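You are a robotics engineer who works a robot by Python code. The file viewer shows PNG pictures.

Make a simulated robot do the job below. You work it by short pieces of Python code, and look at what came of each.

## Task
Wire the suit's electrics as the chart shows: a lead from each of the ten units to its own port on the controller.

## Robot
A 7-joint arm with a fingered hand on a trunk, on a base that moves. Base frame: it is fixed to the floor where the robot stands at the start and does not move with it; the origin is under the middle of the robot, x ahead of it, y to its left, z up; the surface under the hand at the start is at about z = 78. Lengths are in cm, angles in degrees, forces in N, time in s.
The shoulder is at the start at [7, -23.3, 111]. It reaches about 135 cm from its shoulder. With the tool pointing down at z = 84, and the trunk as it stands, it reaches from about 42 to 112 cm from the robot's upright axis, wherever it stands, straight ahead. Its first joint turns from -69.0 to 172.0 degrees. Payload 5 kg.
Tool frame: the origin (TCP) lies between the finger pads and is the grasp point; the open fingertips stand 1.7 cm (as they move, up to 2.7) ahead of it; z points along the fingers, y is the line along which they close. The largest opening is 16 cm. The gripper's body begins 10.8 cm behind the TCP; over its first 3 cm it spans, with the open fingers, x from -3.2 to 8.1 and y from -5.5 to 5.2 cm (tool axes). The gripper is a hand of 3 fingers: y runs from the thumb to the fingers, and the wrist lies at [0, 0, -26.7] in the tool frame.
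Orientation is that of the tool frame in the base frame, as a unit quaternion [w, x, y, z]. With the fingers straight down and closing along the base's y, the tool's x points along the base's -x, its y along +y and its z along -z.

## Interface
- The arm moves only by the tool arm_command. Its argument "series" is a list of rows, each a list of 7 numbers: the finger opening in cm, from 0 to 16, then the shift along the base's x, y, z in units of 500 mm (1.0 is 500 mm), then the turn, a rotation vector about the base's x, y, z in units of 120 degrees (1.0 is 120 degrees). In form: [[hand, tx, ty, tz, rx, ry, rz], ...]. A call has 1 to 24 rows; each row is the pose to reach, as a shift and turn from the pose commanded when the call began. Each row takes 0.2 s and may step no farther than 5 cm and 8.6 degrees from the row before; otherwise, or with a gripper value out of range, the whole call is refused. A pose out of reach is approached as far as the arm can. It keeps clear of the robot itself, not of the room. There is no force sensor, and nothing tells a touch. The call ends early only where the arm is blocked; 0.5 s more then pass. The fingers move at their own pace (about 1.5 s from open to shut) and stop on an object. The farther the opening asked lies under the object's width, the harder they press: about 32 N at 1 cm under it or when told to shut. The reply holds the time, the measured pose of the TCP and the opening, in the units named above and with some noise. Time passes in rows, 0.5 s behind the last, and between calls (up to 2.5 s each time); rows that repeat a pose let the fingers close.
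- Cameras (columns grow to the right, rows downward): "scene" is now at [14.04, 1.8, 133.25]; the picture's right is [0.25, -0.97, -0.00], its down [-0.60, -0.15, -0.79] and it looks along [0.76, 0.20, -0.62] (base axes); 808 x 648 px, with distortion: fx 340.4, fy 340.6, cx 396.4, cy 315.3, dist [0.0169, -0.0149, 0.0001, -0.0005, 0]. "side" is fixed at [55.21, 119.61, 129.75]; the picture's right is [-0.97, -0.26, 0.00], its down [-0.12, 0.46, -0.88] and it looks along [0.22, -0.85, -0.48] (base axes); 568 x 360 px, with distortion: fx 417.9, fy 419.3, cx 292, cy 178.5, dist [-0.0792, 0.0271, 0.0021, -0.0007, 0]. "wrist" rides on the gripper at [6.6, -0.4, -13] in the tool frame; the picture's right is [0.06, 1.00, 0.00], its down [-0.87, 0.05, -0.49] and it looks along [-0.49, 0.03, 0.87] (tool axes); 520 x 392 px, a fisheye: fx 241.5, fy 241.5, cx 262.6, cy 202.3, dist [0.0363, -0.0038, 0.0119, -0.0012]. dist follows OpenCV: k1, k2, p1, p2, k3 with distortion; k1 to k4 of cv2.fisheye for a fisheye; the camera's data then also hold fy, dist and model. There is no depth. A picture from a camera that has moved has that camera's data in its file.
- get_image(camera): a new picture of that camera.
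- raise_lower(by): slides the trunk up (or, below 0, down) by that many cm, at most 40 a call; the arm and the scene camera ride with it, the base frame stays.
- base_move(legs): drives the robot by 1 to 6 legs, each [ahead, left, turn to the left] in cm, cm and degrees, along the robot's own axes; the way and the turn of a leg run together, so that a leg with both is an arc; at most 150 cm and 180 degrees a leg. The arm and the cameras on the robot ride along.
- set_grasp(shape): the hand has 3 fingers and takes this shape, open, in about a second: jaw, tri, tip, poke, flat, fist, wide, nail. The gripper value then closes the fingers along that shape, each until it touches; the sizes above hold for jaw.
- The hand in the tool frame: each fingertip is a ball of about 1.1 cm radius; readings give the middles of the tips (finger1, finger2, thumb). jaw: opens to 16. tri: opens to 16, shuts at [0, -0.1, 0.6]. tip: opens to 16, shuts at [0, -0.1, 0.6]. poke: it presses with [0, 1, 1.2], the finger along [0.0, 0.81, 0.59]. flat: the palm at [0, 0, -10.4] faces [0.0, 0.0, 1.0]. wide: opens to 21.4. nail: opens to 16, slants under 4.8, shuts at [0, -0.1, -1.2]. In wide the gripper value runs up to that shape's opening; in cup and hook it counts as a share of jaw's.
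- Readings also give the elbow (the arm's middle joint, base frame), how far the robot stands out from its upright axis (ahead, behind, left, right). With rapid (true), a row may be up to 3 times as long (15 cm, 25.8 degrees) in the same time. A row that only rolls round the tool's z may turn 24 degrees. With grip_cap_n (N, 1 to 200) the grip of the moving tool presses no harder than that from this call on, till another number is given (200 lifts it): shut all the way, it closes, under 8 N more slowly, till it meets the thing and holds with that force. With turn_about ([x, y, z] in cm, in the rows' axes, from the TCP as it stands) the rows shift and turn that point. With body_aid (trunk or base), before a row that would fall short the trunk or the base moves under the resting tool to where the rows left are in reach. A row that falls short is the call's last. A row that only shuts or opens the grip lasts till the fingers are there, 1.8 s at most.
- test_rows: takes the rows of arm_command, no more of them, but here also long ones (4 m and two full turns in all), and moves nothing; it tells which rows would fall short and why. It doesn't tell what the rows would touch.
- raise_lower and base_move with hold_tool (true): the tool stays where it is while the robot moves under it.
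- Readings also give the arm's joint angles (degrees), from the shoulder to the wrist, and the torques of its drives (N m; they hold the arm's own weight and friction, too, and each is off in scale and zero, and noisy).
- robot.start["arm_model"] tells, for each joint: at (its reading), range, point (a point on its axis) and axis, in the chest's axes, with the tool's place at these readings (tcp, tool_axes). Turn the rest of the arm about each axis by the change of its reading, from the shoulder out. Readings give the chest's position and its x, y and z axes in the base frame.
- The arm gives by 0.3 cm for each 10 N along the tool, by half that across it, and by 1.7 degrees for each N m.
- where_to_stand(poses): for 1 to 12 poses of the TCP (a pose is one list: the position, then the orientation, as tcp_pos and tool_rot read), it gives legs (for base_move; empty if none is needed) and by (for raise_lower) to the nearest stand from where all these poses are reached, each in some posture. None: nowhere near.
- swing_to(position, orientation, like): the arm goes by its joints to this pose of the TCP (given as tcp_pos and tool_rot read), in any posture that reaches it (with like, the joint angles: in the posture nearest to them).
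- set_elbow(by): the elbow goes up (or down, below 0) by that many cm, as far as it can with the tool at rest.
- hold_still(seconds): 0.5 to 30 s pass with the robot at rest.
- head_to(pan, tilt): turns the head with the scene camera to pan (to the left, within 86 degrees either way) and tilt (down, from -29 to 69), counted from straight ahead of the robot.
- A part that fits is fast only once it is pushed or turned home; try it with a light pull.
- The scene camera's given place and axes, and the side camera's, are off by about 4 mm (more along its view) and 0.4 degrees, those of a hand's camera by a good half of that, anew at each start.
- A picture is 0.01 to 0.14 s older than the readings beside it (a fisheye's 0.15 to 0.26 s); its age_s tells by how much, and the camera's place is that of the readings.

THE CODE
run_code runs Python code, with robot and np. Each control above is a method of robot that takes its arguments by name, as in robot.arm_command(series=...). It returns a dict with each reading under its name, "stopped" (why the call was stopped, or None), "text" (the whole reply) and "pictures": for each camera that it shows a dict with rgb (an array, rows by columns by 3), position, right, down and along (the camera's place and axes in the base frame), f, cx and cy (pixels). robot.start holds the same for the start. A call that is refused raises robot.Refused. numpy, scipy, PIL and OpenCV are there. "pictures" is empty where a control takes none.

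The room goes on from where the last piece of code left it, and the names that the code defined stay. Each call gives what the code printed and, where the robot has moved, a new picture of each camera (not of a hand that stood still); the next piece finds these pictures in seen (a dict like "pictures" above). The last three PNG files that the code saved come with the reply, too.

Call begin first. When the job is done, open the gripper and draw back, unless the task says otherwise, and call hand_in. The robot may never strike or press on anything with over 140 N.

Request:
begin()

```text
The code runs in /workdir/runs/start0.
time: 0.0
tcp_pos: [69.33, -3.27, 108.88]
tool_rot: [-0.001, 0.0, 1.0, 0.0]
grip_width: 15.98
shape: jaw
fingertips: [[1.4, 8.98, 0.71], [-1.53, 8.93, 0.69], [-0.05, -9.24, 0.49]]
joint angles: [130.7, 22.5, -105.3, 102.4, -83.7, 36.5, 76.8]
joint torques: [40.39, -3.12, 17.77, -10.76, 0.06, 0.04, -0.03]
elbow: [48.05, -41.63, 145.01]
trunk travel left (down, up): [-50.0, 44.0]
robot x, y, heading: [0.04, 0.06, -0.2]
stands out: [75.3, 28.0, 28.0, 50.1]
chest position: [0.53, -0.33, 110.85]
chest axes: [[1.0, 0.0, -0.0043], [0.0, 1.0, 0.0027], [0.0043, -0.0027, 1.0]]
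head pan, tilt: [14.3, 37.9]
at 0 s; pictures: scene, wrist, side
```

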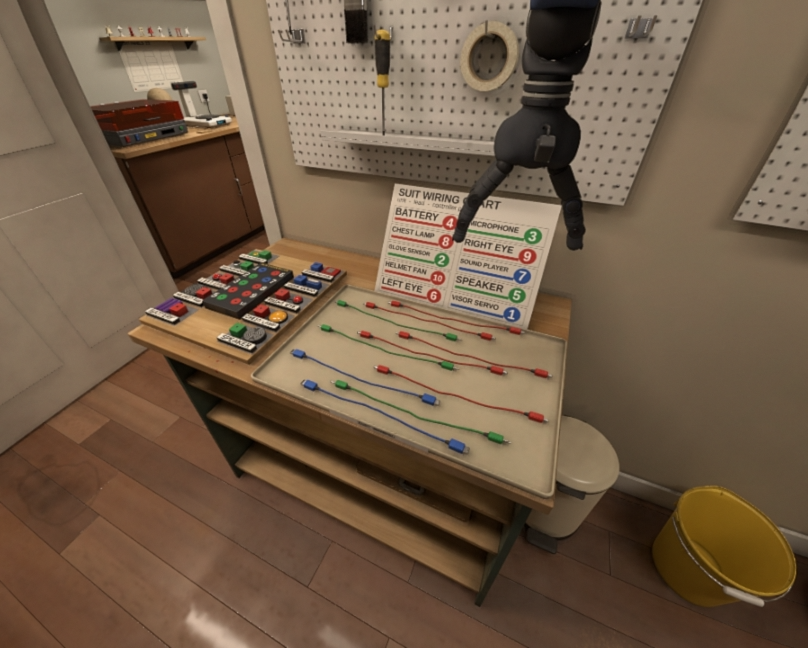

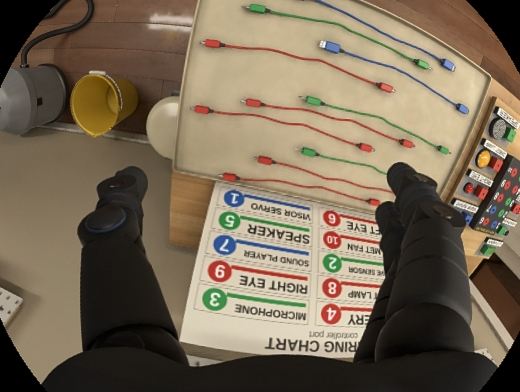

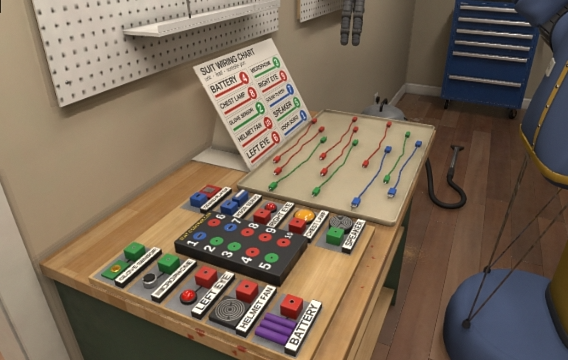

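```python
import numpy as np, cv2, os
from PIL import Image
print(robot.start.keys())
print(robot.start['arm_model'])
for k,v in robot.start['pictures'].items():
    print(k,{a:(b if a!='rgb' else b.shape) for a,b in v.items()})
def crop(img,x0,y0,x1,y1,s,name):
    im=Image.fromarray(img[y0:y1,x0:x1]).resize((int((x1-x0)*s),int((y1-y0)*s)),Image.BICUBIC)
    im.save(name)
P=robot.start['pictures']
crop(P['scene']['rgb'],120,170,580,510,3,'a.png')
crop(P['side']['rgb'],80,130,440,360,4,'b.png')
crop(P['wrist']['rgb'],160,0,520,360,3.5,'c.png')
print(robot.start['text'])
```

```text
dict_keys(['stopped', 'text', 'time', 'tcp_pos', 'tool_rot', 'grip_width', 'shape', 'fingertips', 'joint angles', 'joint torques', 'elbow', 'trunk travel left (down, up)', 'robot x, y, heading', 'stands out', 'chest position', 'chest axes', 'head pan, tilt', 'pictures', 'arm_model'])
{'at': [130.75, 22.51, -105.27, 102.4, -83.71, 36.5, 76.8], 'range': [[-66.0, 170.0], [-23.0, 147.0], [-147.0, 147.0], [2.0, 144.0], [-84.0, 84.0], [-115.0, 115.0], [-172.0, 172.0]], 'point': [[6.52, -14.23, 0.12], [6.52, -23.02, 0.14], [18.27, -29.45, 10.37], [47.38, -41.07, 34.39], [62.67, -1.36, 32.83], [68.18, -2.67, 25.31], [68.22, -2.7, 19.81]], 'axis': [[0.0, -1.0, 0.0027], [0.656, -0.002, -0.7548], [0.6973, -0.3812, 0.607], [-0.5568, 0.2454, 0.7936], [0.778, -0.1809, 0.6017], [0.2285, 0.9736, -0.0026], [0.0077, -0.0045, -1.0]], 'slides': [False, False, False, False, False, False, False], 'tcp': [68.39, -2.79, -1.36], 'tool_axes': [[-1.0, 0.0002, -0.0077], [0.0002, 1.0, -0.0045], [0.0077, -0.0045, -1.0]]}
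scene {'position': array([ 14.04,   1.8 , 133.25]), 'right': array([ 0.2468, -0.9691, -0.0037]), 'down': array([-0.5991, -0.1496, -0.7866]), 'along': array([ 0.7617,  0.1963, -0.6175]), 'f': 340.4, 'cx': 396.4, 'cy': 315.3, 'fy': 340.6, 'dist': array([ 0.0169, -0.0149,  0.0001, -0.0005,  0.    ]), 'model': 'radial', 'age_s': 0.044, 'rgb': (648, 808, 3)}
wrist {'position': array([ 62.64,  -3.9 , 121.89]), 'right': array([-0.0621,  0.9981,  0.0021]), 'down': array([0.8696, 0.0531, 0.4909]), 'along': array([ 0.4899,  0.0322, -0.8712]), 'f': 241.5, 'cx': 262.6, 'cy': 202.3, 'fy': 241.5, 'dist': array([ 0.0363, -0.0038,  0.0119, -0.0012]), 'model': 'fisheye', 'age_s': 0.185, 'rgb': (392, 520, 3)}
side {'position': array([ 55.21, 119.61, 129.75]), 'right': array([-0.9667, -0.2558,  0.    ]), 'down': array([-0.1225,  0.4629, -0.8779]), 'along': array([ 0.2246, -0.8487, -0.4788]), 'f': 417.9, 'cx': 292.0, 'cy': 178.5, 'fy': 419.3, 'dist': array([-0.0792,  0.0271,  0.0021, -0.0007,  0.    ]), 'model': 'radial', 'age_s': 0.032, 'rgb': (360, 568, 3)}
time: 0.0
tcp_pos: [69.33, -3.27, 108.88]
tool_rot: [-0.001, 0.0, 1.0, 0.0]
grip_width: 15.98
shape: jaw
fingertips: [[1.4, 8.98, 0.71], [-1.53, 8.93, 0.69], [-0.05, -9.24, 0.49]]
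joint angles: [130.7, 22.5, -105.3, 102.4, -83.7, 36.5, 76.8]
joint torques: [40.39, -3.12, 17.77, -10.76, 0.06, 0.04, -0.03]
elbow: [48.05, -41.63, 145.01]
trunk travel left (down, up): [-50.0, 44.0]
robot x, y, heading: [0.04, 0.06, -0.2]
stands out: [75.3, 28.0, 28.0, 50.1]
chest position: [0.53, -0.33, 110.85]
chest axes: [[1.0, 0.0, -0.0043], [0.0, 1.0, 0.0027], [0.0043, -0.0027, 1.0]]
head pan, tilt: [14.3, 37.9]
at 0 s; pictures: a.png, b.png, c.png
```

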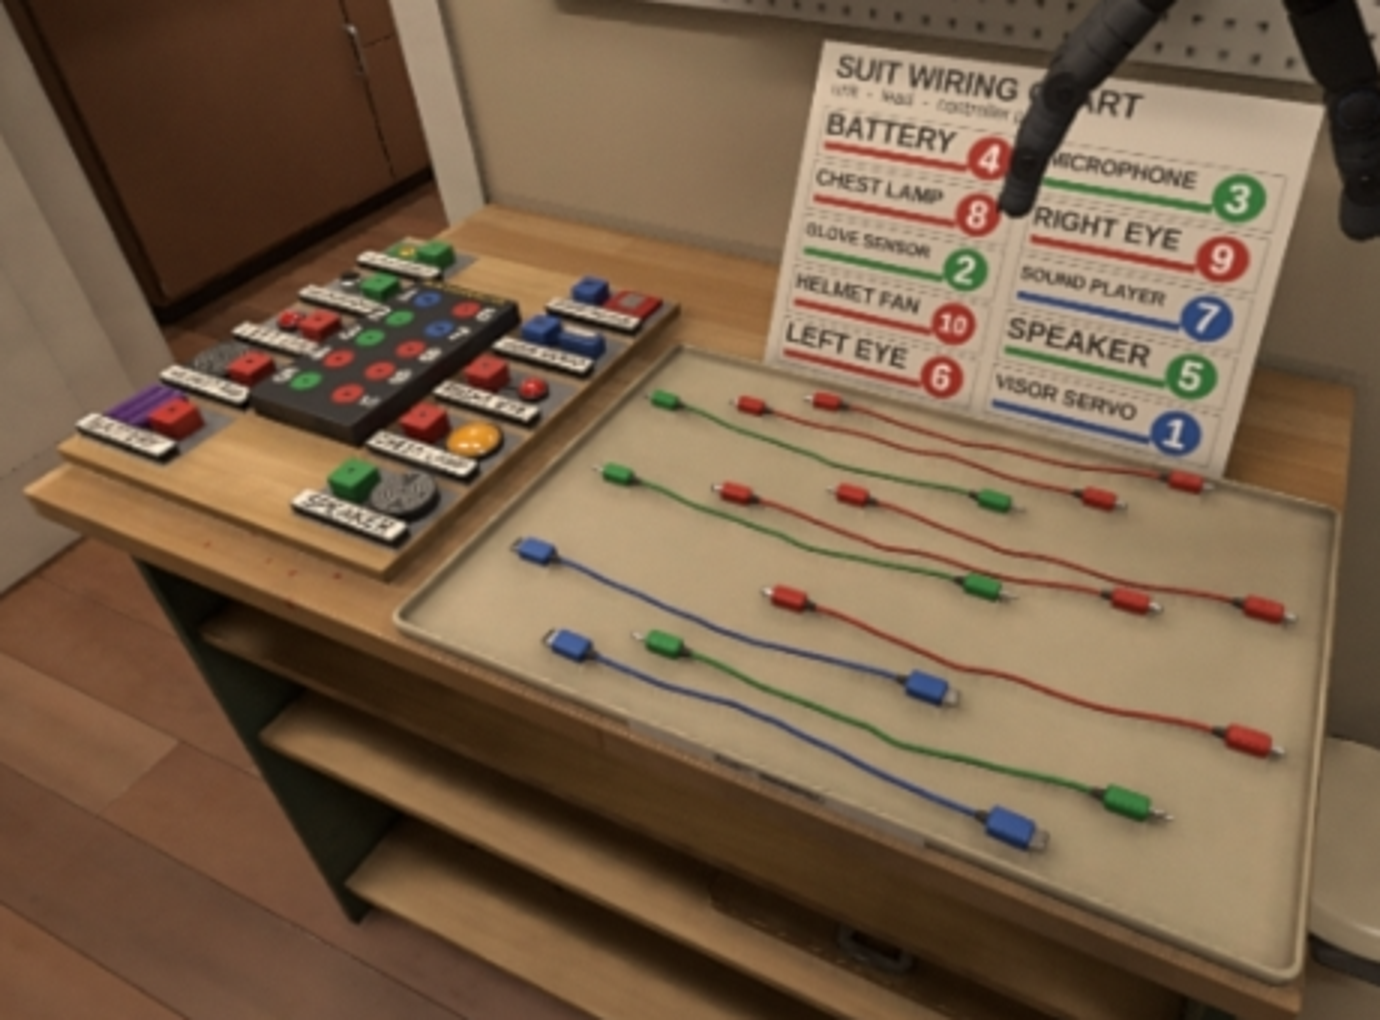

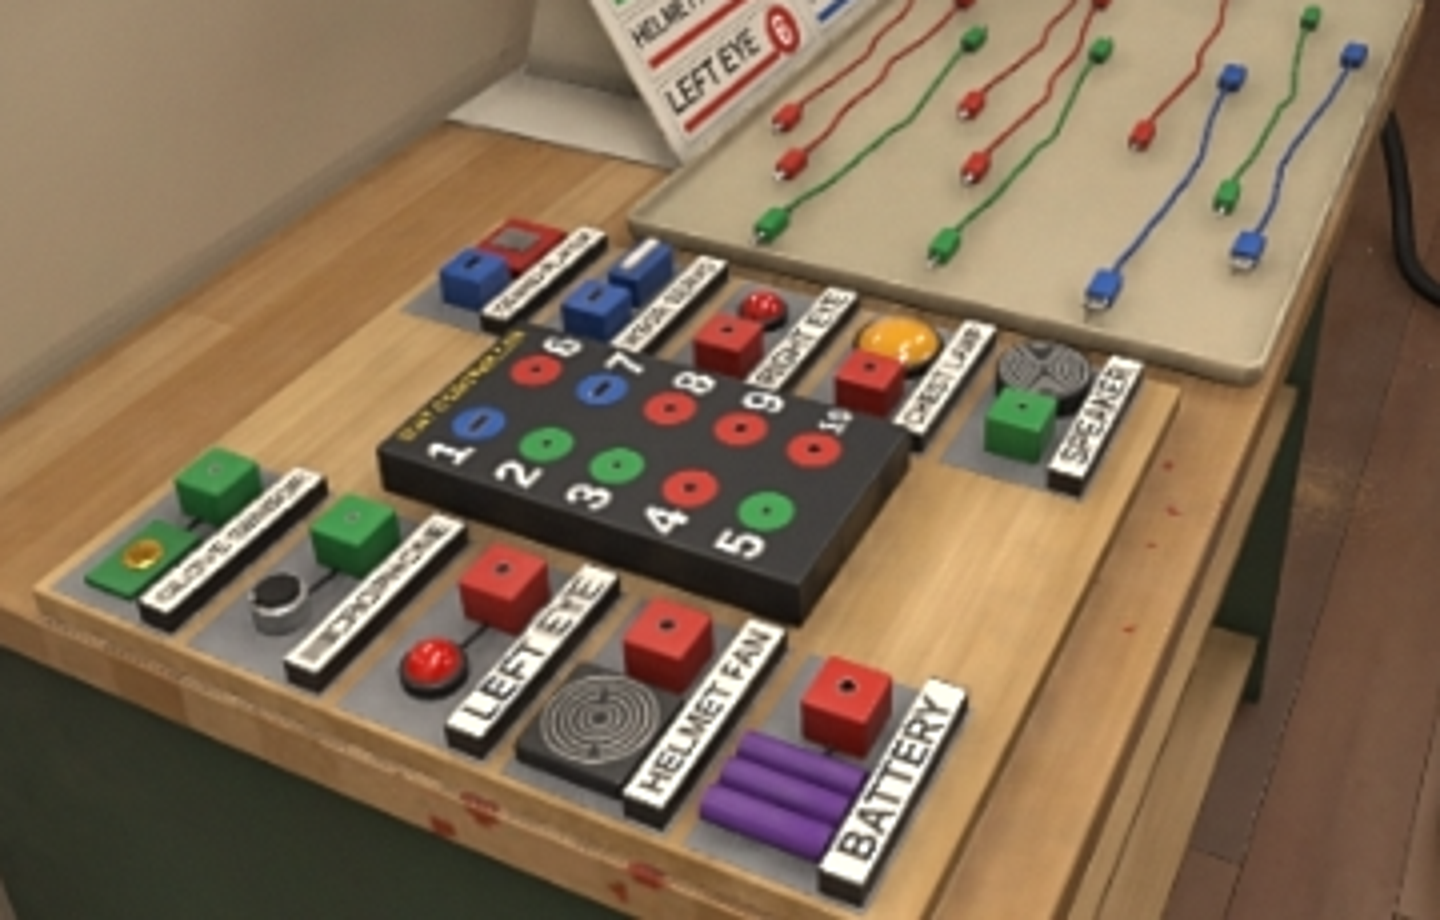

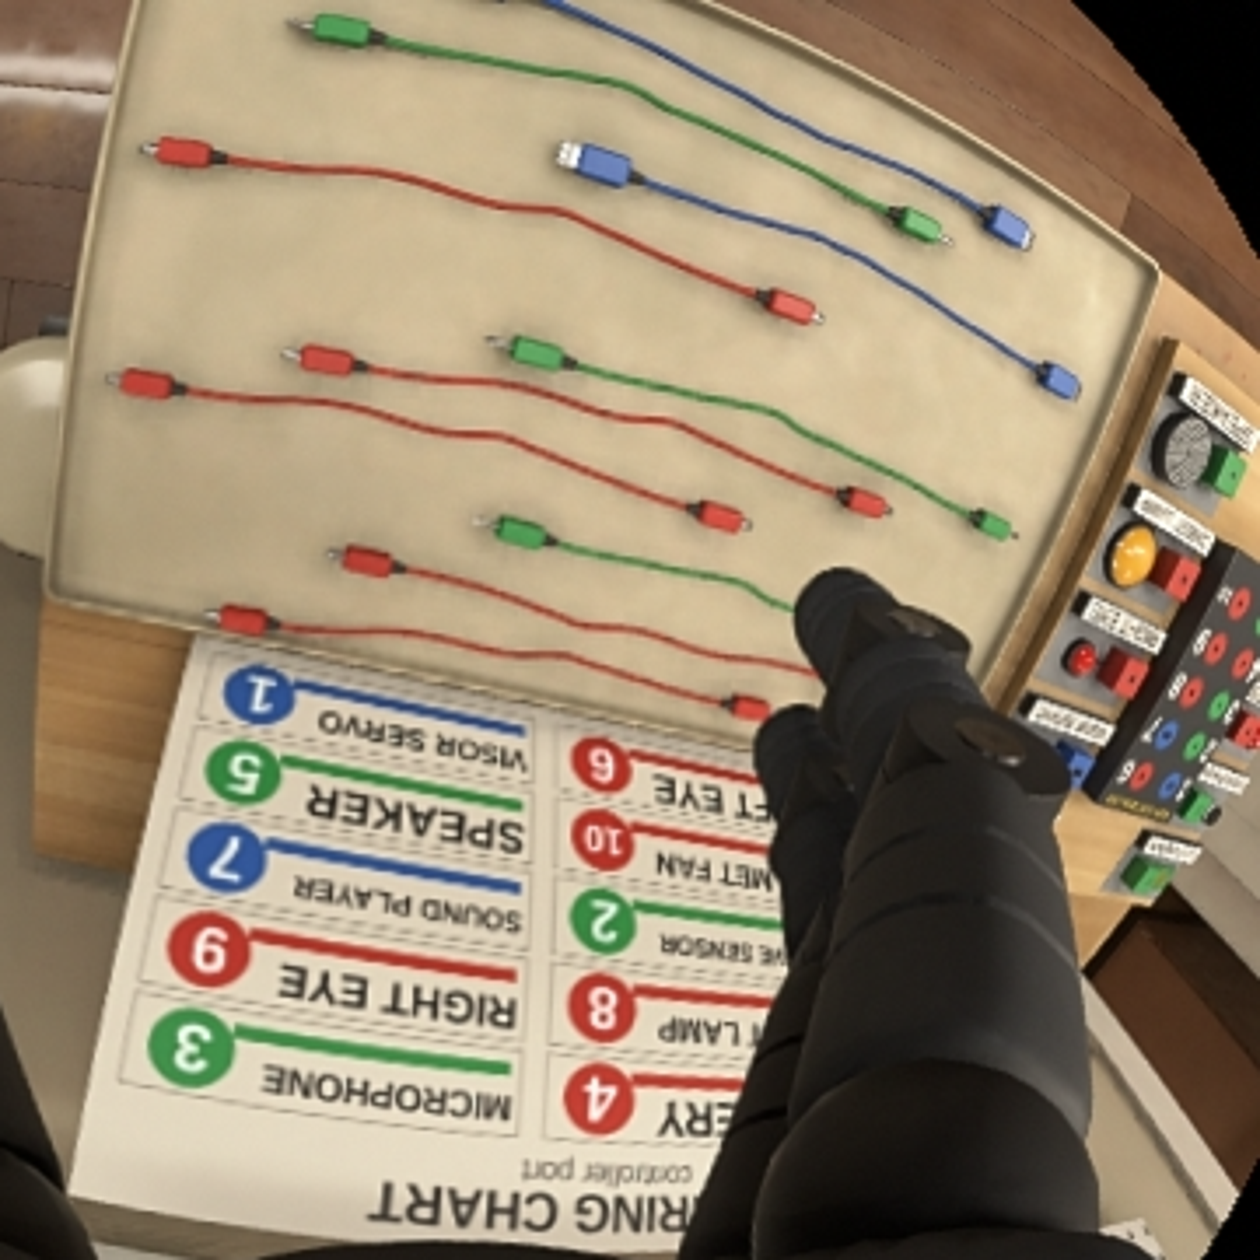

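```python
import time
lib = r'''
import numpy as np, cv2
from PIL import Image, ImageDraw
from scipy.spatial.transform import Rotation as Rot
def camR(c): 
    R=np.stack([c['right'],c['down'],c['along']],1).astype(float)
    u,s,vt=np.linalg.svd(R); return u@vt
def camK(c): return np.array([[c['f'],0,c['cx']],[0,c.get('fy',c['f']),c['cy']],[0,0,1.]])
def proj_cam(c,Pc):
    Pc=np.atleast_2d(Pc).astype(float)
    d=np.array(c['dist'],float)
    if c['model']=='fisheye':
        r=np.hypot(Pc[:,0],Pc[:,1])+1e-12; th=np.arctan2(r,Pc[:,2])
        td=th*(1+d[0]*th**2+d[1]*th**4+d[2]*th**6+d[3]*th**8)
        x=Pc[:,0]/r*td; y=Pc[:,1]/r*td
    else:
        a=Pc[:,0]/Pc[:,2]; b=Pc[:,1]/Pc[:,2]; r2=a*a+b*b
        k=1+d[0]*r2+d[1]*r2**2+d[4]*r2**3
        x=a*k+2*d[2]*a*b+d[3]*(r2+2*a*a); y=b*k+d[2]*(r2+2*b*b)+2*d[3]*a*b
    return np.stack([c['f']*x+c['cx'],c.get('fy',c['f'])*y+c['cy']],1)
def proj(c,P):
    P=np.atleast_2d(np.array(P,float))
    return proj_cam(c,(P-c['position'])@camR(c))
def ray_cam(c,uv):
    uv=np.atleast_2d(np.array(uv,float)); d=np.array(c['dist'],float)
    if c['model']=='fisheye':
        x=(uv[:,0]-c['cx'])/c['f']; y=(uv[:,1]-c['cy'])/c.get('fy',c['f'])
        td=np.hypot(x,y)+1e-12; th=td.copy()
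        for i in range(12):
            f=th*(1+d[0]*th**2+d[1]*th**4+d[2]*th**6+d[3]*th**8)-td
            th-=f/(1+3*d[0]*th**2+5*d[1]*th**4+7*d[2]*th**6+9*d[3]*th**8)
        v=np.stack([x/td*np.sin(th),y/td*np.sin(th),np.cos(th)],1)
    else:
        n=cv2.undistortPoints(uv.reshape(-1,1,2),camK(c),d).reshape(-1,2)
        v=np.c_[n,np.ones(len(n))]; v/=np.linalg.norm(v,axis=1)[:,None]
    return v
def ray(c,uv): return ray_cam(c,uv)@camR(c).T
def onz(c,uv,z):
    v=ray(c,uv); t=(z-c['position'][2])/v[:,2]
    return c['position']+v*t[:,None]
def tri(obs):
    A=np.zeros((3,3)); b=np.zeros(3)
    for c,uv in obs:
        v=ray(c,uv)[0]; M=np.eye(3)-np.outer(v,v); A+=M; b+=M@c['position']
    X=np.linalg.solve(A,b)
    return X,[float(np.linalg.norm(proj(c,X)[0]-np.array(uv))) for c,uv in obs]
def q2R(q): return Rot.from_quat([q[1],q[2],q[3],q[0]]).as_matrix()
def R2q(R):
    q=Rot.from_matrix(R).as_quat(); return [float(q[3]),float(q[0]),float(q[1]),float(q[2])]
def crop(img,x0,y0,x1,y1,s,name=None):
    im=Image.fromarray(img[y0:y1,x0:x1]).resize((int((x1-x0)*s),int((y1-y0)*s)),Image.BICUBIC)
    if name: im.save(name)
    return im
def ortho(c,x0,x1,y0,y1,z,s):
    # top view: image up = +x, image left = +y ; s px per cm
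    H=int((x1-x0)*s); W=int((y1-y0)*s)
    X=x1-(np.arange(H)+.5)/s; Y=y1-(np.arange(W)+.5)/s
    XX,YY=np.meshgrid(X,Y,indexing='ij')
    uv=proj(c,np.stack([XX.ravel(),YY.ravel(),np.full(XX.size,z)],1)).astype(np.float32)
    return cv2.remap(c['rgb'],uv[:,0].reshape(H,W),uv[:,1].reshape(H,W),cv2.INTER_CUBIC)
def grid(im,x0,x1,y0,y1,s,step=5):
    im=Image.fromarray(im); d=ImageDraw.Draw(im,'RGBA')
    for x in np.arange(np.ceil(x0/step)*step,x1,step):
        d.line([(0,(x1-x)*s),(im.size[0],(x1-x)*s)],fill=(0,255,255,70)); d.text((2,(x1-x)*s),'%g'%x,fill=(255,255,0,255))
    for y in np.arange(np.ceil(y0/step)*step,y1,step):
        d.line([((y1-y)*s,0),((y1-y)*s,im.size[1])],fill=(0,255,255,70)); d.text(((y1-y)*s+2,2),'%g'%y,fill=(255,255,0,255))
    return im
'''
open('lib.py','w').write(lib); exec(lib)
np.set_printoptions(precision=2,suppress=True,linewidth=160)
sc,sd,wr=P['scene'],P['side'],P['wrist']
A=lambda x,y:(120+(x+.5)/3-.5,170+(y+.5)/3-.5)
B=lambda x,y:(80+(x+.5)/4-.5,130+(y+.5)/4-.5)
pts={'p1':((427,299),(478,423)),'p5':((305,380),(766,510)),'p6':((466,310),(535,370)),'p10':((346,394),(814,449)),
'speaker':((353,473),(1022,407)),'battery':((176,408),(847,686)),'glove':((434,247),(214,469)),'sound':((590,285),(473,264)),
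'bluefrontL':((570,645),(1248,247)),'green3L':((664,400),(772,224)),'boardcorner':((386,568),(1180,392))}
for k,(a,b) in pts.items():
    print(k,*tri([(sc,A(*a)),(sd,B(*b))]))
grid(ortho(sc,30,95,-25,75,79,14),30,95,-25,75,14).save('a.png')
```

```text
p1 [88.82 61.74 82.15] [0.2813539112159087, 0.4334306950386707]
p5 [73.67 64.32 82.23] [0.021706562823407688, 0.03156729746717578]
p6 [87.96 56.99 82.16] [0.449727086798279, 0.6518105607791981]
p10 [72.76 59.61 82.25] [0.19748529354721517, 0.2689512135069304]
speaker [64.09 53.17 81.78] [0.0009348758150017743, 0.0010937059672062978]
battery [67.83 72.92 81.63] [0.9254175702578745, 1.4344781410340142]
glove [99.59 67.64 81.6 ] [0.30482303048989295, 0.526829885548539]
sound [95.9  47.81 81.77] [0.3913697470042772, 0.5309108047648747]
bluefrontL [54.12 30.41 79.37] [0.11231989669088659, 0.09247206875532053]
green3L [82.49 34.84 79.18] [0.3747916800726242, 0.41414805803288196]
boardcorner [57.02 46.51 79.58] [1.3118014129668136, 1.3254633045420459]
at 0 s; pictures: a.png
```

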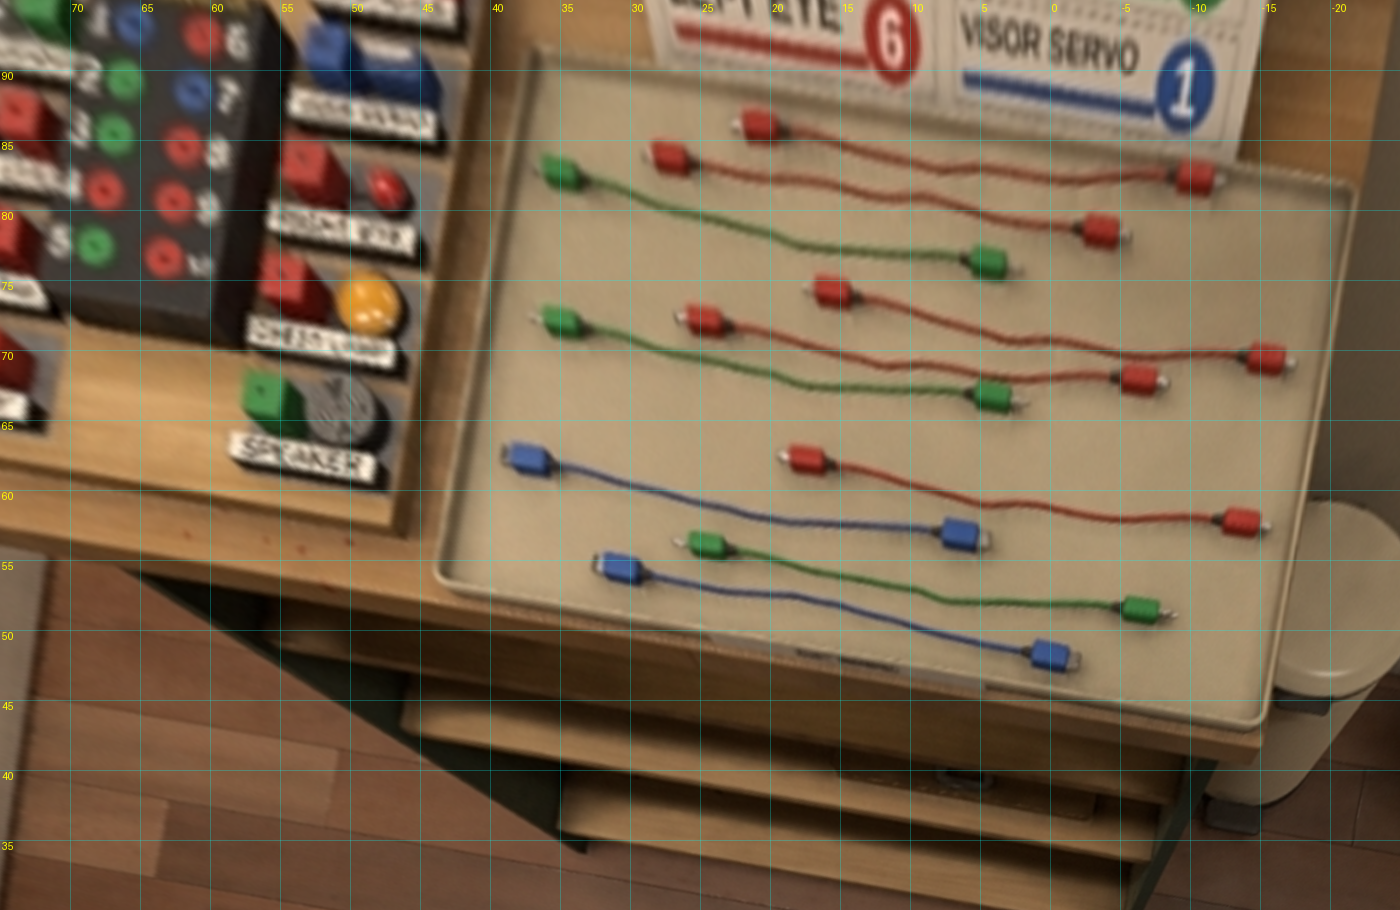

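```python
r=robot.head_to(pan=70,tilt=45); Image.fromarray(r['pictures']['scene']['rgb']).save('a.png'); c_left=r['pictures']['scene']
r=robot.head_to(pan=-60,tilt=35); Image.fromarray(r['pictures']['scene']['rgb']).save('b.png'); c_right=r['pictures']['scene']
r=robot.head_to(pan=25,tilt=10); c_up=r['pictures']['scene']
print(r['text'])
```

```text
Traceback (most recent call last):
  File "code3", line 2, in <module>
    r=robot.head_to(pan=70,tilt=45); Image.fromarray(r['pictures']['scene']['rgb']).save('a.png'); c_left=r['pictures']['scene']
                                                     ~~~~~~~~~~~~~^^^^^^^^^
KeyError: 'scene'
at 2 s; pictures: scene, wrist, side
```

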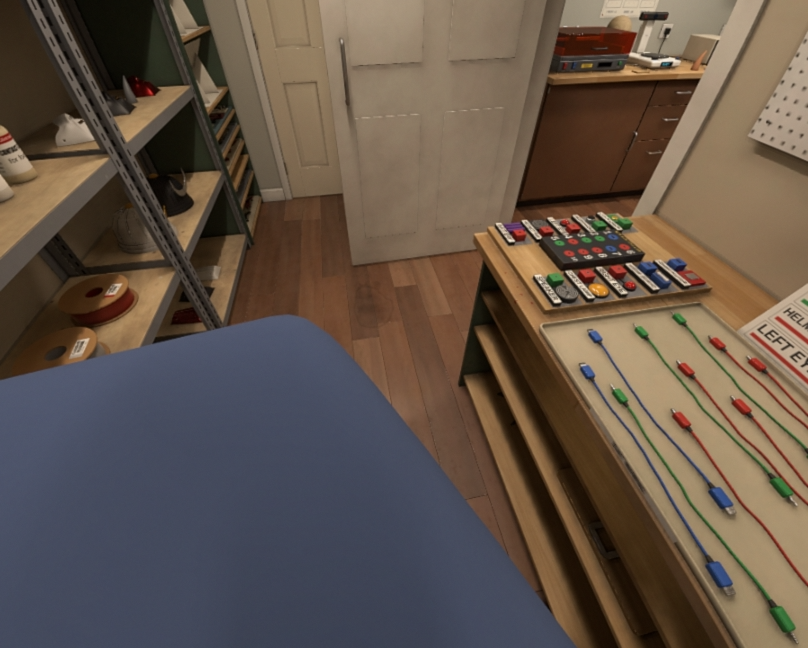

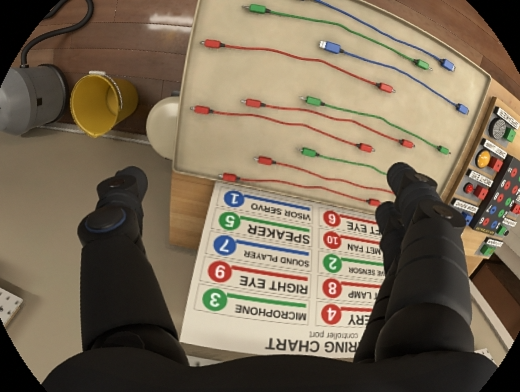

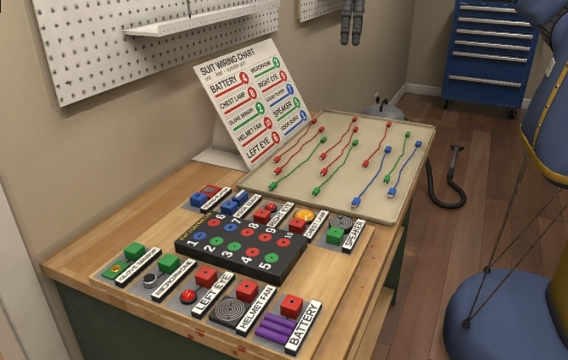

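```python
print(r['text'])
def pic(cam):
    rr=robot.get_image(camera=cam); return rr['pictures'][cam]
c_left=seen['scene']
print('door',onz(c_left,[(355,264),(475,250)],0))
print('rack',onz(c_left,[(252,246),(225,325),(260,200)],0))
print('table leg',onz(c_left,[(462,385)],0))
robot.head_to(pan=86,tilt=15); c=pic('scene'); Image.fromarray(c['rgb']).save('a.png')
robot.head_to(pan=-70,tilt=35); c_right=pic('scene'); Image.fromarray(c_right['rgb']).save('b.png')
robot.head_to(pan=15,tilt=10); 
rr=robot.get_image(camera='side'); print(rr['text'])
```

```text
time: 1.6
tcp_pos: [69.33, -3.31, 108.86]
tool_rot: [-0.001, 0.0, 1.0, 0.001]
grip_width: 15.98
shape: jaw
fingertips: [[1.4, 8.98, 0.71], [-1.53, 8.93, 0.69], [-0.05, -9.24, 0.49]]
joint angles: [130.7, 22.6, -105.3, 102.4, -83.7, 36.5, 76.8]
joint torques: [41.26, -3.88, 18.94, -10.03, 0.01, -0.03, -0.05]
elbow: [48.05, -41.63, 145.01]
trunk travel left (down, up): [-50.0, 44.0]
robot x, y, heading: [0.04, 0.06, -0.2]
stands out: [75.4, 28.0, 28.0, 50.2]
chest position: [0.53, -0.33, 110.85]
chest axes: [[1.0, 0.0, -0.0043], [0.0, 1.0, 0.0027], [0.0043, -0.0027, 1.0]]
head pan, tilt: [70.1, 44.9]
door [[ 43.86 186.15   0.  ]
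 [124.58 173.19   0.  ]]
rack [[-17.6  230.88   0.  ]
 [-35.58 157.29   0.  ]
 [ -7.27 299.73   0.  ]]
table leg [[65.75 79.87  0.  ]]
taken
at 8 s; pictures: scene, wrist, side, a.png, b.png
```

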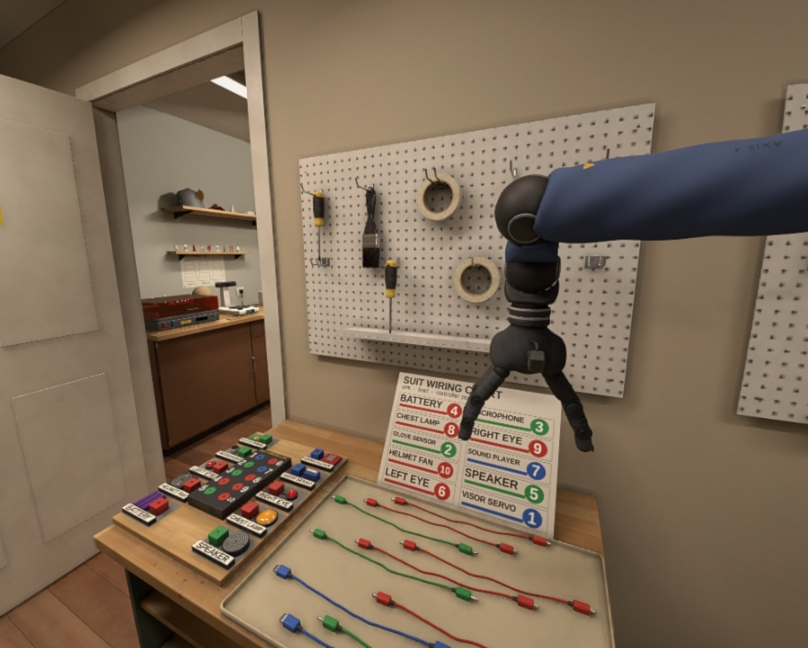

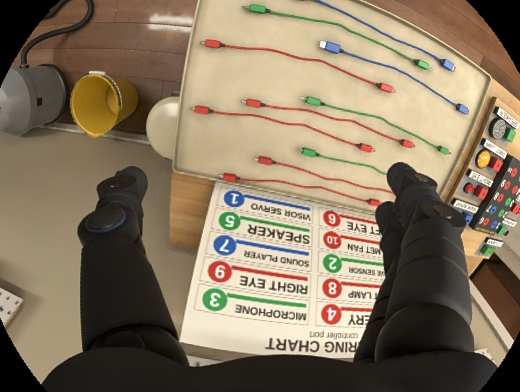

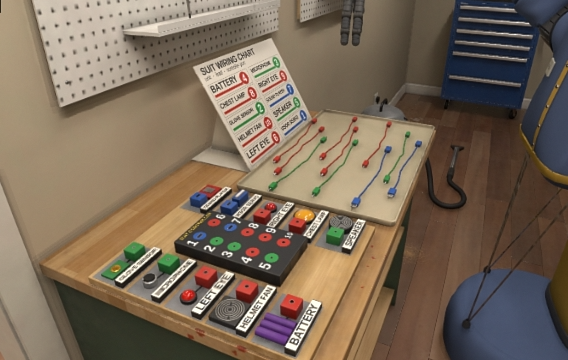

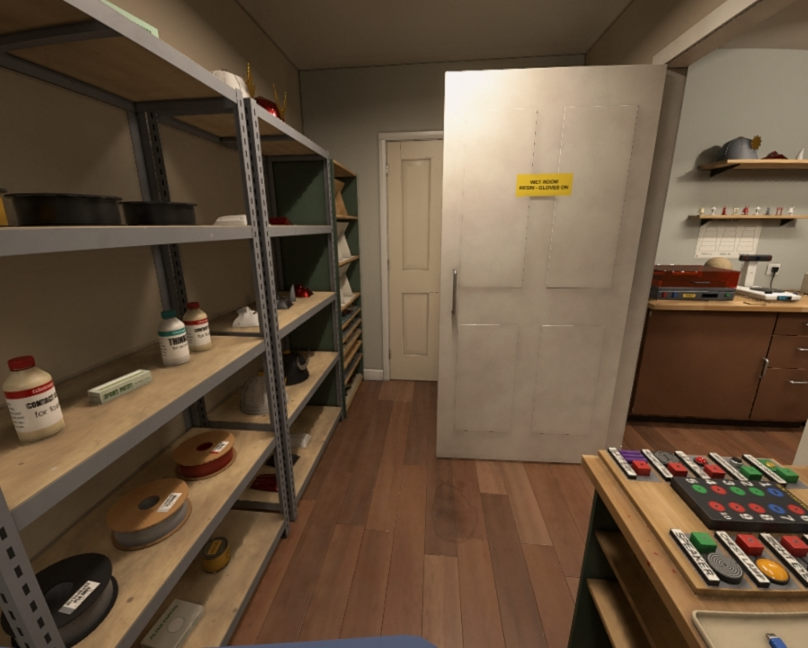

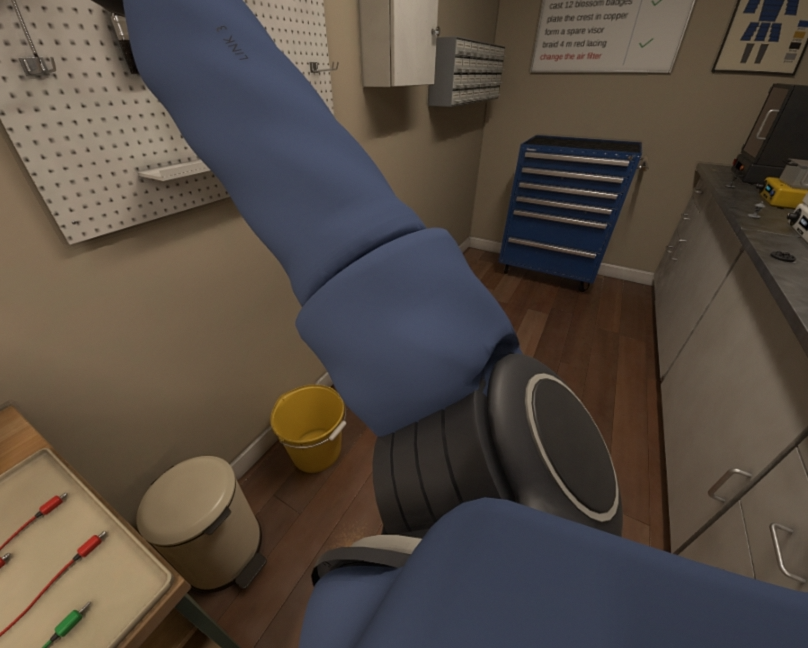

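```python
lib2=r'''
S={}
def upd(r):
    S['r']=r; S['p']=np.array(r['tcp_pos'],float); S['R']=q2R(r['tool_rot']); S['q']=np.array(r['joint angles'],float)
    if r.get('stopped'): print('STOPPED:',r['stopped'])
    return r
def pic(cam):
    return robot.get_image(camera=cam)['pictures'][cam]
def grip(w,n=1,cap=None):
    kw={} if cap is None else {'grip_cap_n':cap}
    S['g']=w
    return upd(robot.arm_command(series=[[w,0,0,0,0,0,0]]*n,**kw))
def save(im,name):
    if isinstance(im,np.ndarray): im=Image.fromarray(im)
    im.save(name)
def tile(ims,cols):
    ims=[Image.fromarray(i) if isinstance(i,np.ndarray) else i for i in ims]
    w=max(i.size[0] for i in ims); h=max(i.size[1] for i in ims)
    out=Image.new('RGB',(w*cols,h*((len(ims)+cols-1)//cols)))
    for k,i in enumerate(ims): out.paste(i,((k%cols)*w,(k//cols)*h))
    return out
def around(c,Pw,half,s):
    uv=proj(c,Pw)[0]; return aroundpx(c,uv,half,s)
def aroundpx(c,uv,half,s):
    M=np.array([[1/s,0,uv[0]-half+0.5/s],[0,1/s,uv[1]-half+0.5/s]])
    n=int(2*half*s)
    return cv2.warpAffine(c['rgb'],M,(n,n),flags=cv2.INTER_CUBIC|cv2.WARP_INVERSE_MAP)
def gam(im,g=0.6): return (255*(np.asarray(im)/255.)**g).astype(np.uint8)
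'''
open('lib2.py','w').write(lib2); exec(lib2)
robot.head_to(pan=0,tilt=22)
ims=[];ims2=[]
for sh in ['jaw','tri','tip','nail']:
    upd(robot.set_grasp(shape=sh))
    for w in [4,2.2,1.2,0]:
        r=grip(w,2); print(sh,w,r['grip_width'],r['fingertips'])
        if w==1.2:
            c=pic('wrist'); ims.append(gam(c['rgb'])); c=pic('scene'); ims2.append(gam(around(c,S['p']+[0,0,7],65,4)))
save(tile(ims,2),'a.png'); save(tile(ims2,2),'b.png')
print(r['tcp_pos'],r['tool_rot'],r['joint angles'])
```

```text
jaw 4 4.03 [[1.49, 2.99, 0.69], [-1.46, 3.02, 0.64], [-0.03, -3.19, 0.54]]
jaw 2.2 2.22 [[1.61, 2.07, 0.61], [-1.47, 2.07, 0.63], [-0.03, -2.33, 0.36]]
jaw 1.2 1.14 [[1.51, 1.63, 0.58], [-1.49, 1.55, 0.59], [0.02, -1.82, 0.49]]
jaw 0 0.01 [[1.55, 0.38, 0.45], [-1.51, 0.38, 0.4], [-0.01, -0.4, 0.19]]
tri 4 4.14 [[1.51, 3.0, 0.54], [-1.45, 3.06, 0.62], [0.03, -3.13, 0.52]]
tri 2.2 2.11 [[1.48, 2.06, 0.61], [-1.48, 2.19, 0.6], [0.03, -2.25, 0.51]]
tri 1.2 1.17 [[1.49, 1.58, 0.62], [-1.54, 1.6, 0.57], [0.02, -1.62, 0.53]]
tri 0 0.0 [[1.54, 0.55, 0.47], [-1.49, 0.46, 0.59], [-0.04, -0.45, 0.32]]
tip 4 3.97 [[1.53, 2.97, 0.63], [-1.51, 3.01, 0.61], [0.02, -3.19, 0.47]]
tip 2.2 1.94 [[1.5, 1.95, 0.57], [-1.45, 2.05, 0.58], [0.04, -2.04, 0.47]]
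tip 1.2 1.2 [[1.58, 1.64, 0.55], [-1.5, 1.69, 0.61], [-0.01, -1.71, 0.36]]
tip 0 0.0 [[1.52, 0.44, 0.41], [-1.51, 0.38, 0.34], [0.04, -0.48, 0.2]]
nail 4 3.98 [[1.53, 2.96, -1.24], [-1.53, 3.01, -1.21], [-0.01, -3.22, -1.31]]
nail 2.2 2.27 [[1.43, 2.1, -1.24], [-1.47, 2.11, -1.21], [-0.02, -2.24, -1.26]]
nail 1.2 1.11 [[1.46, 1.52, -1.24], [-1.48, 1.46, -1.23], [0.06, -1.62, -1.45]]
nail 0 0.0 [[1.46, 0.34, -1.42], [-1.56, 0.41, -1.4], [0.01, -0.43, -1.54]]
[69.23, -3.36, 109.0] [-0.001, 0.0, 1.0, 0.001] [130.8, 22.5, -105.1, 102.5, -83.8, 36.6, 76.9]
at 40 s; pictures: scene, wrist, side, a.png, b.png
```

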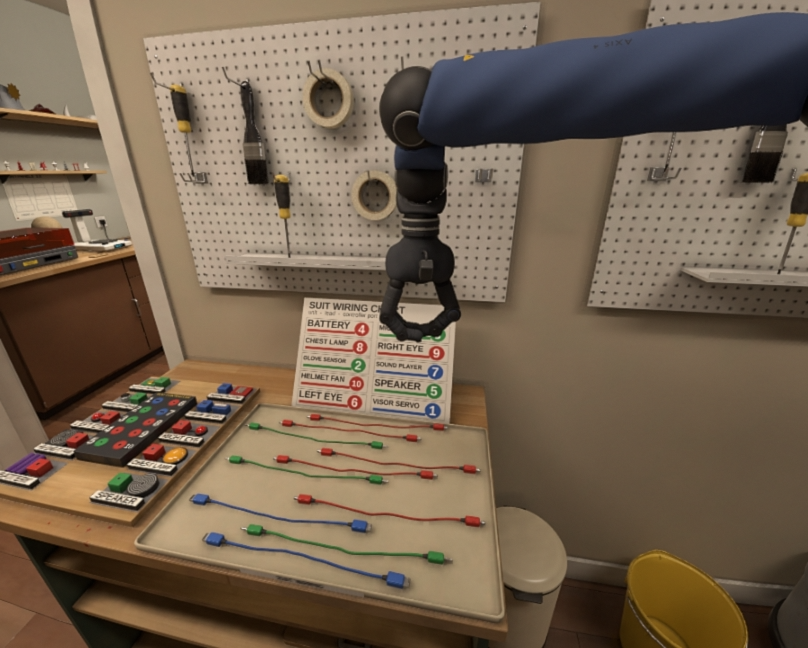

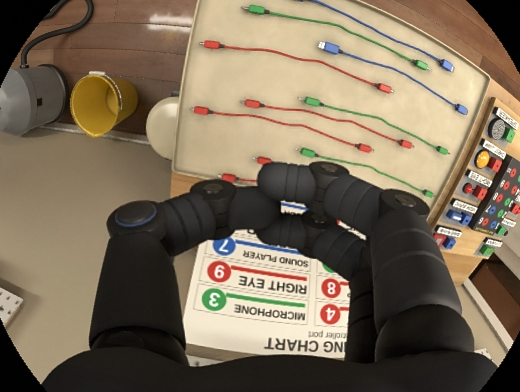

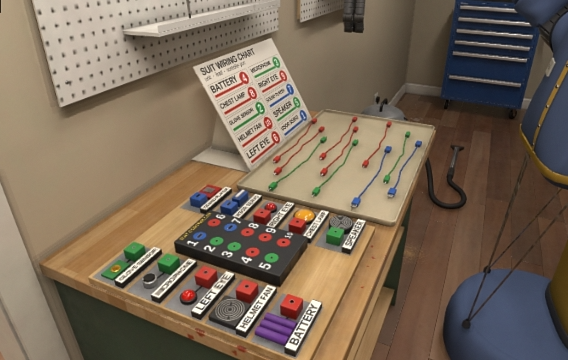

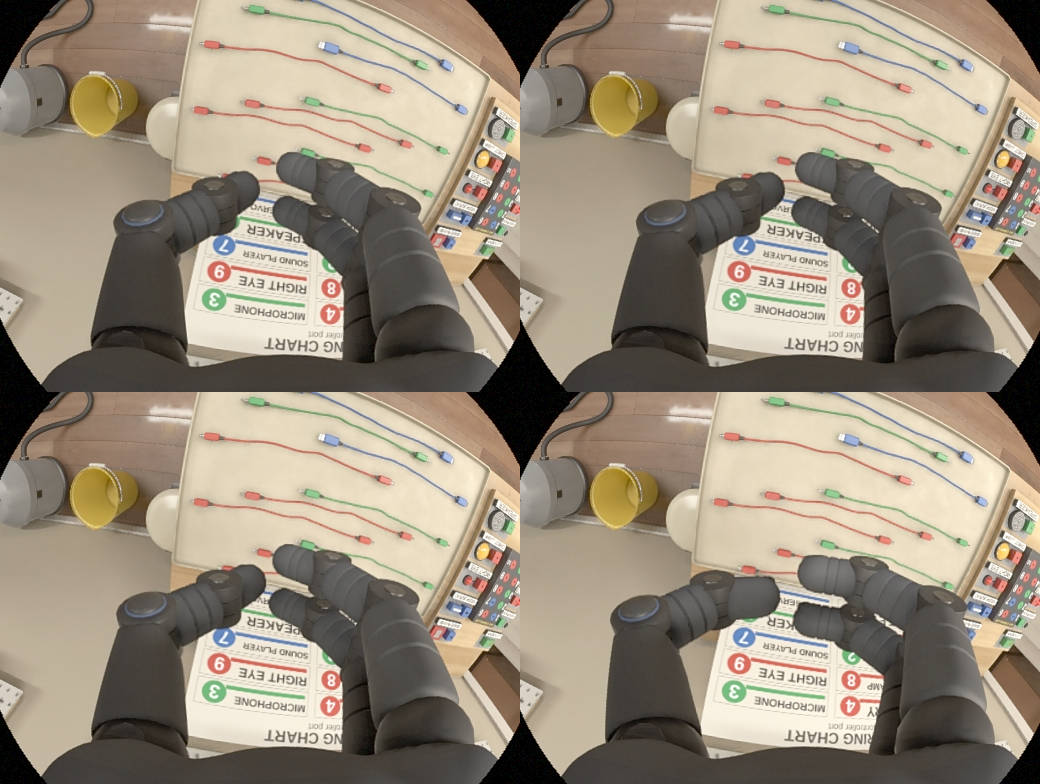

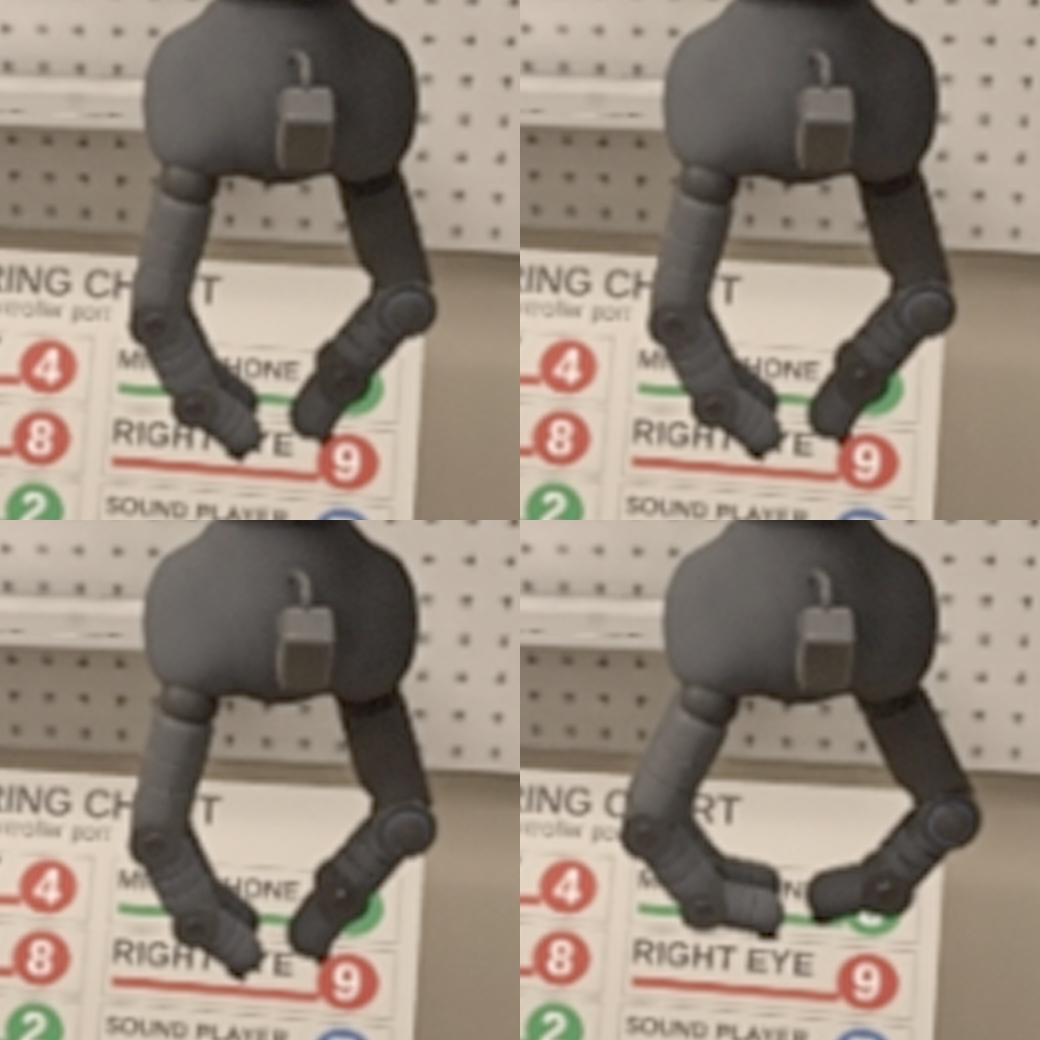

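```python
lib3=r'''
AM=robot.start['arm_model']
A_at=np.array(AM['at']); A_pt=np.array(AM['point']); A_ax=np.array(AM['axis']); A_ax/=np.linalg.norm(A_ax,axis=1)[:,None]
A_rng=np.array(AM['range']); A_tcp=np.array(AM['tcp']); A_R=np.array(AM['tool_axes']).T
u_,s_,v_=np.linalg.svd(A_R); A_R=u_@v_
def rv(v): return Rot.from_rotvec(v).as_matrix()
def rod(a,t):
    K=np.array([[0,-a[2],a[1]],[a[2],0,-a[0]],[-a[1],a[0],0]]); return np.eye(3)+np.sin(t)*K+(1-np.cos(t))*K@K
def Rx(d): return rod([1,0,0],np.radians(d))
def Ry(d): return rod([0,1,0],np.radians(d))
def Rz(d): return rod([0,0,1],np.radians(d))
def logR(R): return Rot.from_matrix(R).as_rotvec()
def chest(r=None):
    r=r or S['r']; C=np.array(r['chest axes'],float).T; u,s,v=np.linalg.svd(C); return np.array(r['chest position'],float),u@v
def fk(q,ch):
    R=ch[1].copy(); t=ch[0].copy(); pts=[];axs=[]
    for i in range(7):
        pts.append(R@A_pt[i]+t); axs.append(R@A_ax[i])
        Ri=rod(A_ax[i],np.radians(q[i]-A_at[i])); t=t+R@(A_pt[i]-Ri@A_pt[i]); R=R@Ri
    return R@A_tcp+t,R@A_R,np.array(pts),np.array(axs)
def ik(p,R,ch,q0,marg=3,it=80,center=0.0):
    q=np.array(q0,float); lo=A_rng[:,0]+marg; hi=A_rng[:,1]-marg; q=np.clip(q,lo,hi)
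    for k in range(it):
        pp,RR,pts,axs=fk(q,ch)
        e=np.r_[p-pp,30*logR(R@RR.T)]
        if np.linalg.norm(e)<0.02 and (center==0 or k>30): break
        J=np.r_[np.cross(axs,pp-pts).T,30*axs.T]
        free=np.ones(7)
        for _ in range(2):
            Jf=J*free; Ji=Jf.T@np.linalg.inv(Jf@Jf.T+1.0*np.eye(6)); dq=np.degrees(Ji@e)
            if center and k<28:
                z=(q-(lo+hi)/2)/((hi-lo)/2); g=-center*z**3*free; dq+=g-Ji@Jf@g
            bad=((q<=lo)&(dq<0))|((q>=hi)&(dq>0))
            if not bad.any(): break
            free[bad]=0
        m=np.abs(dq).max()
        if m>15: dq*=15/m
        q=np.clip(q+dq,lo,hi)
    pp,RR,pts,axs=fk(q,ch)
    return q,np.linalg.norm(np.r_[p-pp,30*logR(R@RR.T)])
def jmargin(q): return np.minimum(q-A_rng[:,0],A_rng[:,1]-q).min()
def rows_to(p0,R0,wps,g,step=3.0,astep=6.0):
    rows=[]; pa,Ra=p0,R0
    for pb,Rb in wps:
        w=logR(Rb@Ra.T); n=max(1,int(np.ceil(max(np.linalg.norm(pb-pa)/step,np.degrees(np.linalg.norm(w))/astep))))
        for i in range(1,n+1): rows.append((pa+(pb-pa)*i/n,rv(w*i/n)@Ra))
        pa,Ra=pb,Rb
    return rows
def enc(p,R,p0,R0,g): return [float(g)]+[float(x) for x in (p-p0)/50]+[float(x) for x in np.degrees(logR(R@R0.T))/120]
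def sync():
    S['cp']=S['p'].copy(); S['cR']=S['R'].copy()
def go(wps,g=None,step=3.0,astep=6.0,hold=0,**kw):
    # wps: list of (p,R) absolute, relative to the tracked commanded pose
    if g is None: g=S['g']
    S['g']=g
    wps=[(np.array(p,float),R if R is not None else S['cR']) for p,R in wps]
    rows=rows_to(S['cp'],S['cR'],wps,g,step,astep); rows+= [rows[-1]]*hold
    while rows:
        part=rows[:20]; rows=rows[20:]
        r=upd(robot.arm_command(series=[enc(p,R,S['cp'],S['cR'],g) for p,R in part],**kw))
        S['cp'],S['cR']=part[-1]
        if r['stopped']:
            print(r['text'][:600]); sync(); raise RuntimeError('stopped: '+str(r['stopped']))
    return r
def mv(p,R=None,**kw): return go([(p,R)],**kw)
def err(): return S['p']-S['cp'],np.degrees(logR(S['R']@S['cR'].T))
def st():
    e=err(); print('t',S['r']['time'],'p',S['p'],'err',e[0],e[1],'q',S['q'],'g',S['r']['grip_width'])
def test(wps,g=2):
    rows=[enc(np.array(p,float),R,S['cp'],S['cR'],g) for p,R in wps]
    return robot.test_rows(series=rows)['text']
RD=np.diag([-1.,1,-1])
'''
open('lib3.py','w').write(lib3); exec(lib3)
upd(robot.set_grasp(shape='jaw')); S['g']=16; sync()
pp,RR,pts,axs=fk(S['q'],chest()); print(pp,S['p'],np.degrees(logR(RR@S['R'].T)));print(pts)
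print(fk(np.zeros(7),chest())[2:])
print(test([(np.array([62,10,92.]),RD)]))
```

```text
[ 68.75  -3.04 109.31] [ 69.22  -3.36 109.  ] [-0.21 -0.29  0.02]
[[  7.05 -14.56 110.9 ]
 [  7.05 -23.35 110.9 ]
 [ 18.84 -29.81 121.07]
 [ 48.02 -41.48 144.97]
 [ 63.18  -1.71 143.52]
 [ 68.67  -2.99 135.98]
 [ 68.68  -3.01 130.48]]
(array([[  7.05, -14.56, 110.9 ],
       [  7.05, -23.35, 110.91],
       [  7.05, -23.36,  94.05],
       [ 10.82, -23.36,  54.74],
       [  7.04, -23.36,  12.33],
       [  7.04, -23.36,   2.92],
       [  7.04, -23.36,  -2.58]]), array([[ 0., -1., -0.],
       [-1.,  0.,  0.],
       [-0.,  0., -1.],
       [-0., -1.,  0.],
       [-1.,  0.,  0.],
       [-0., -1.,  0.],
       [-0., -0., -1.]]))
every row is in reach
fingertips at the last pose, as now bent (base frame): [[60.5, 18.9, 91.3], [63.5, 18.9, 91.3], [62.0, 1.2, 91.5]]
at 43 s; pictures: scene, wrist, side
```

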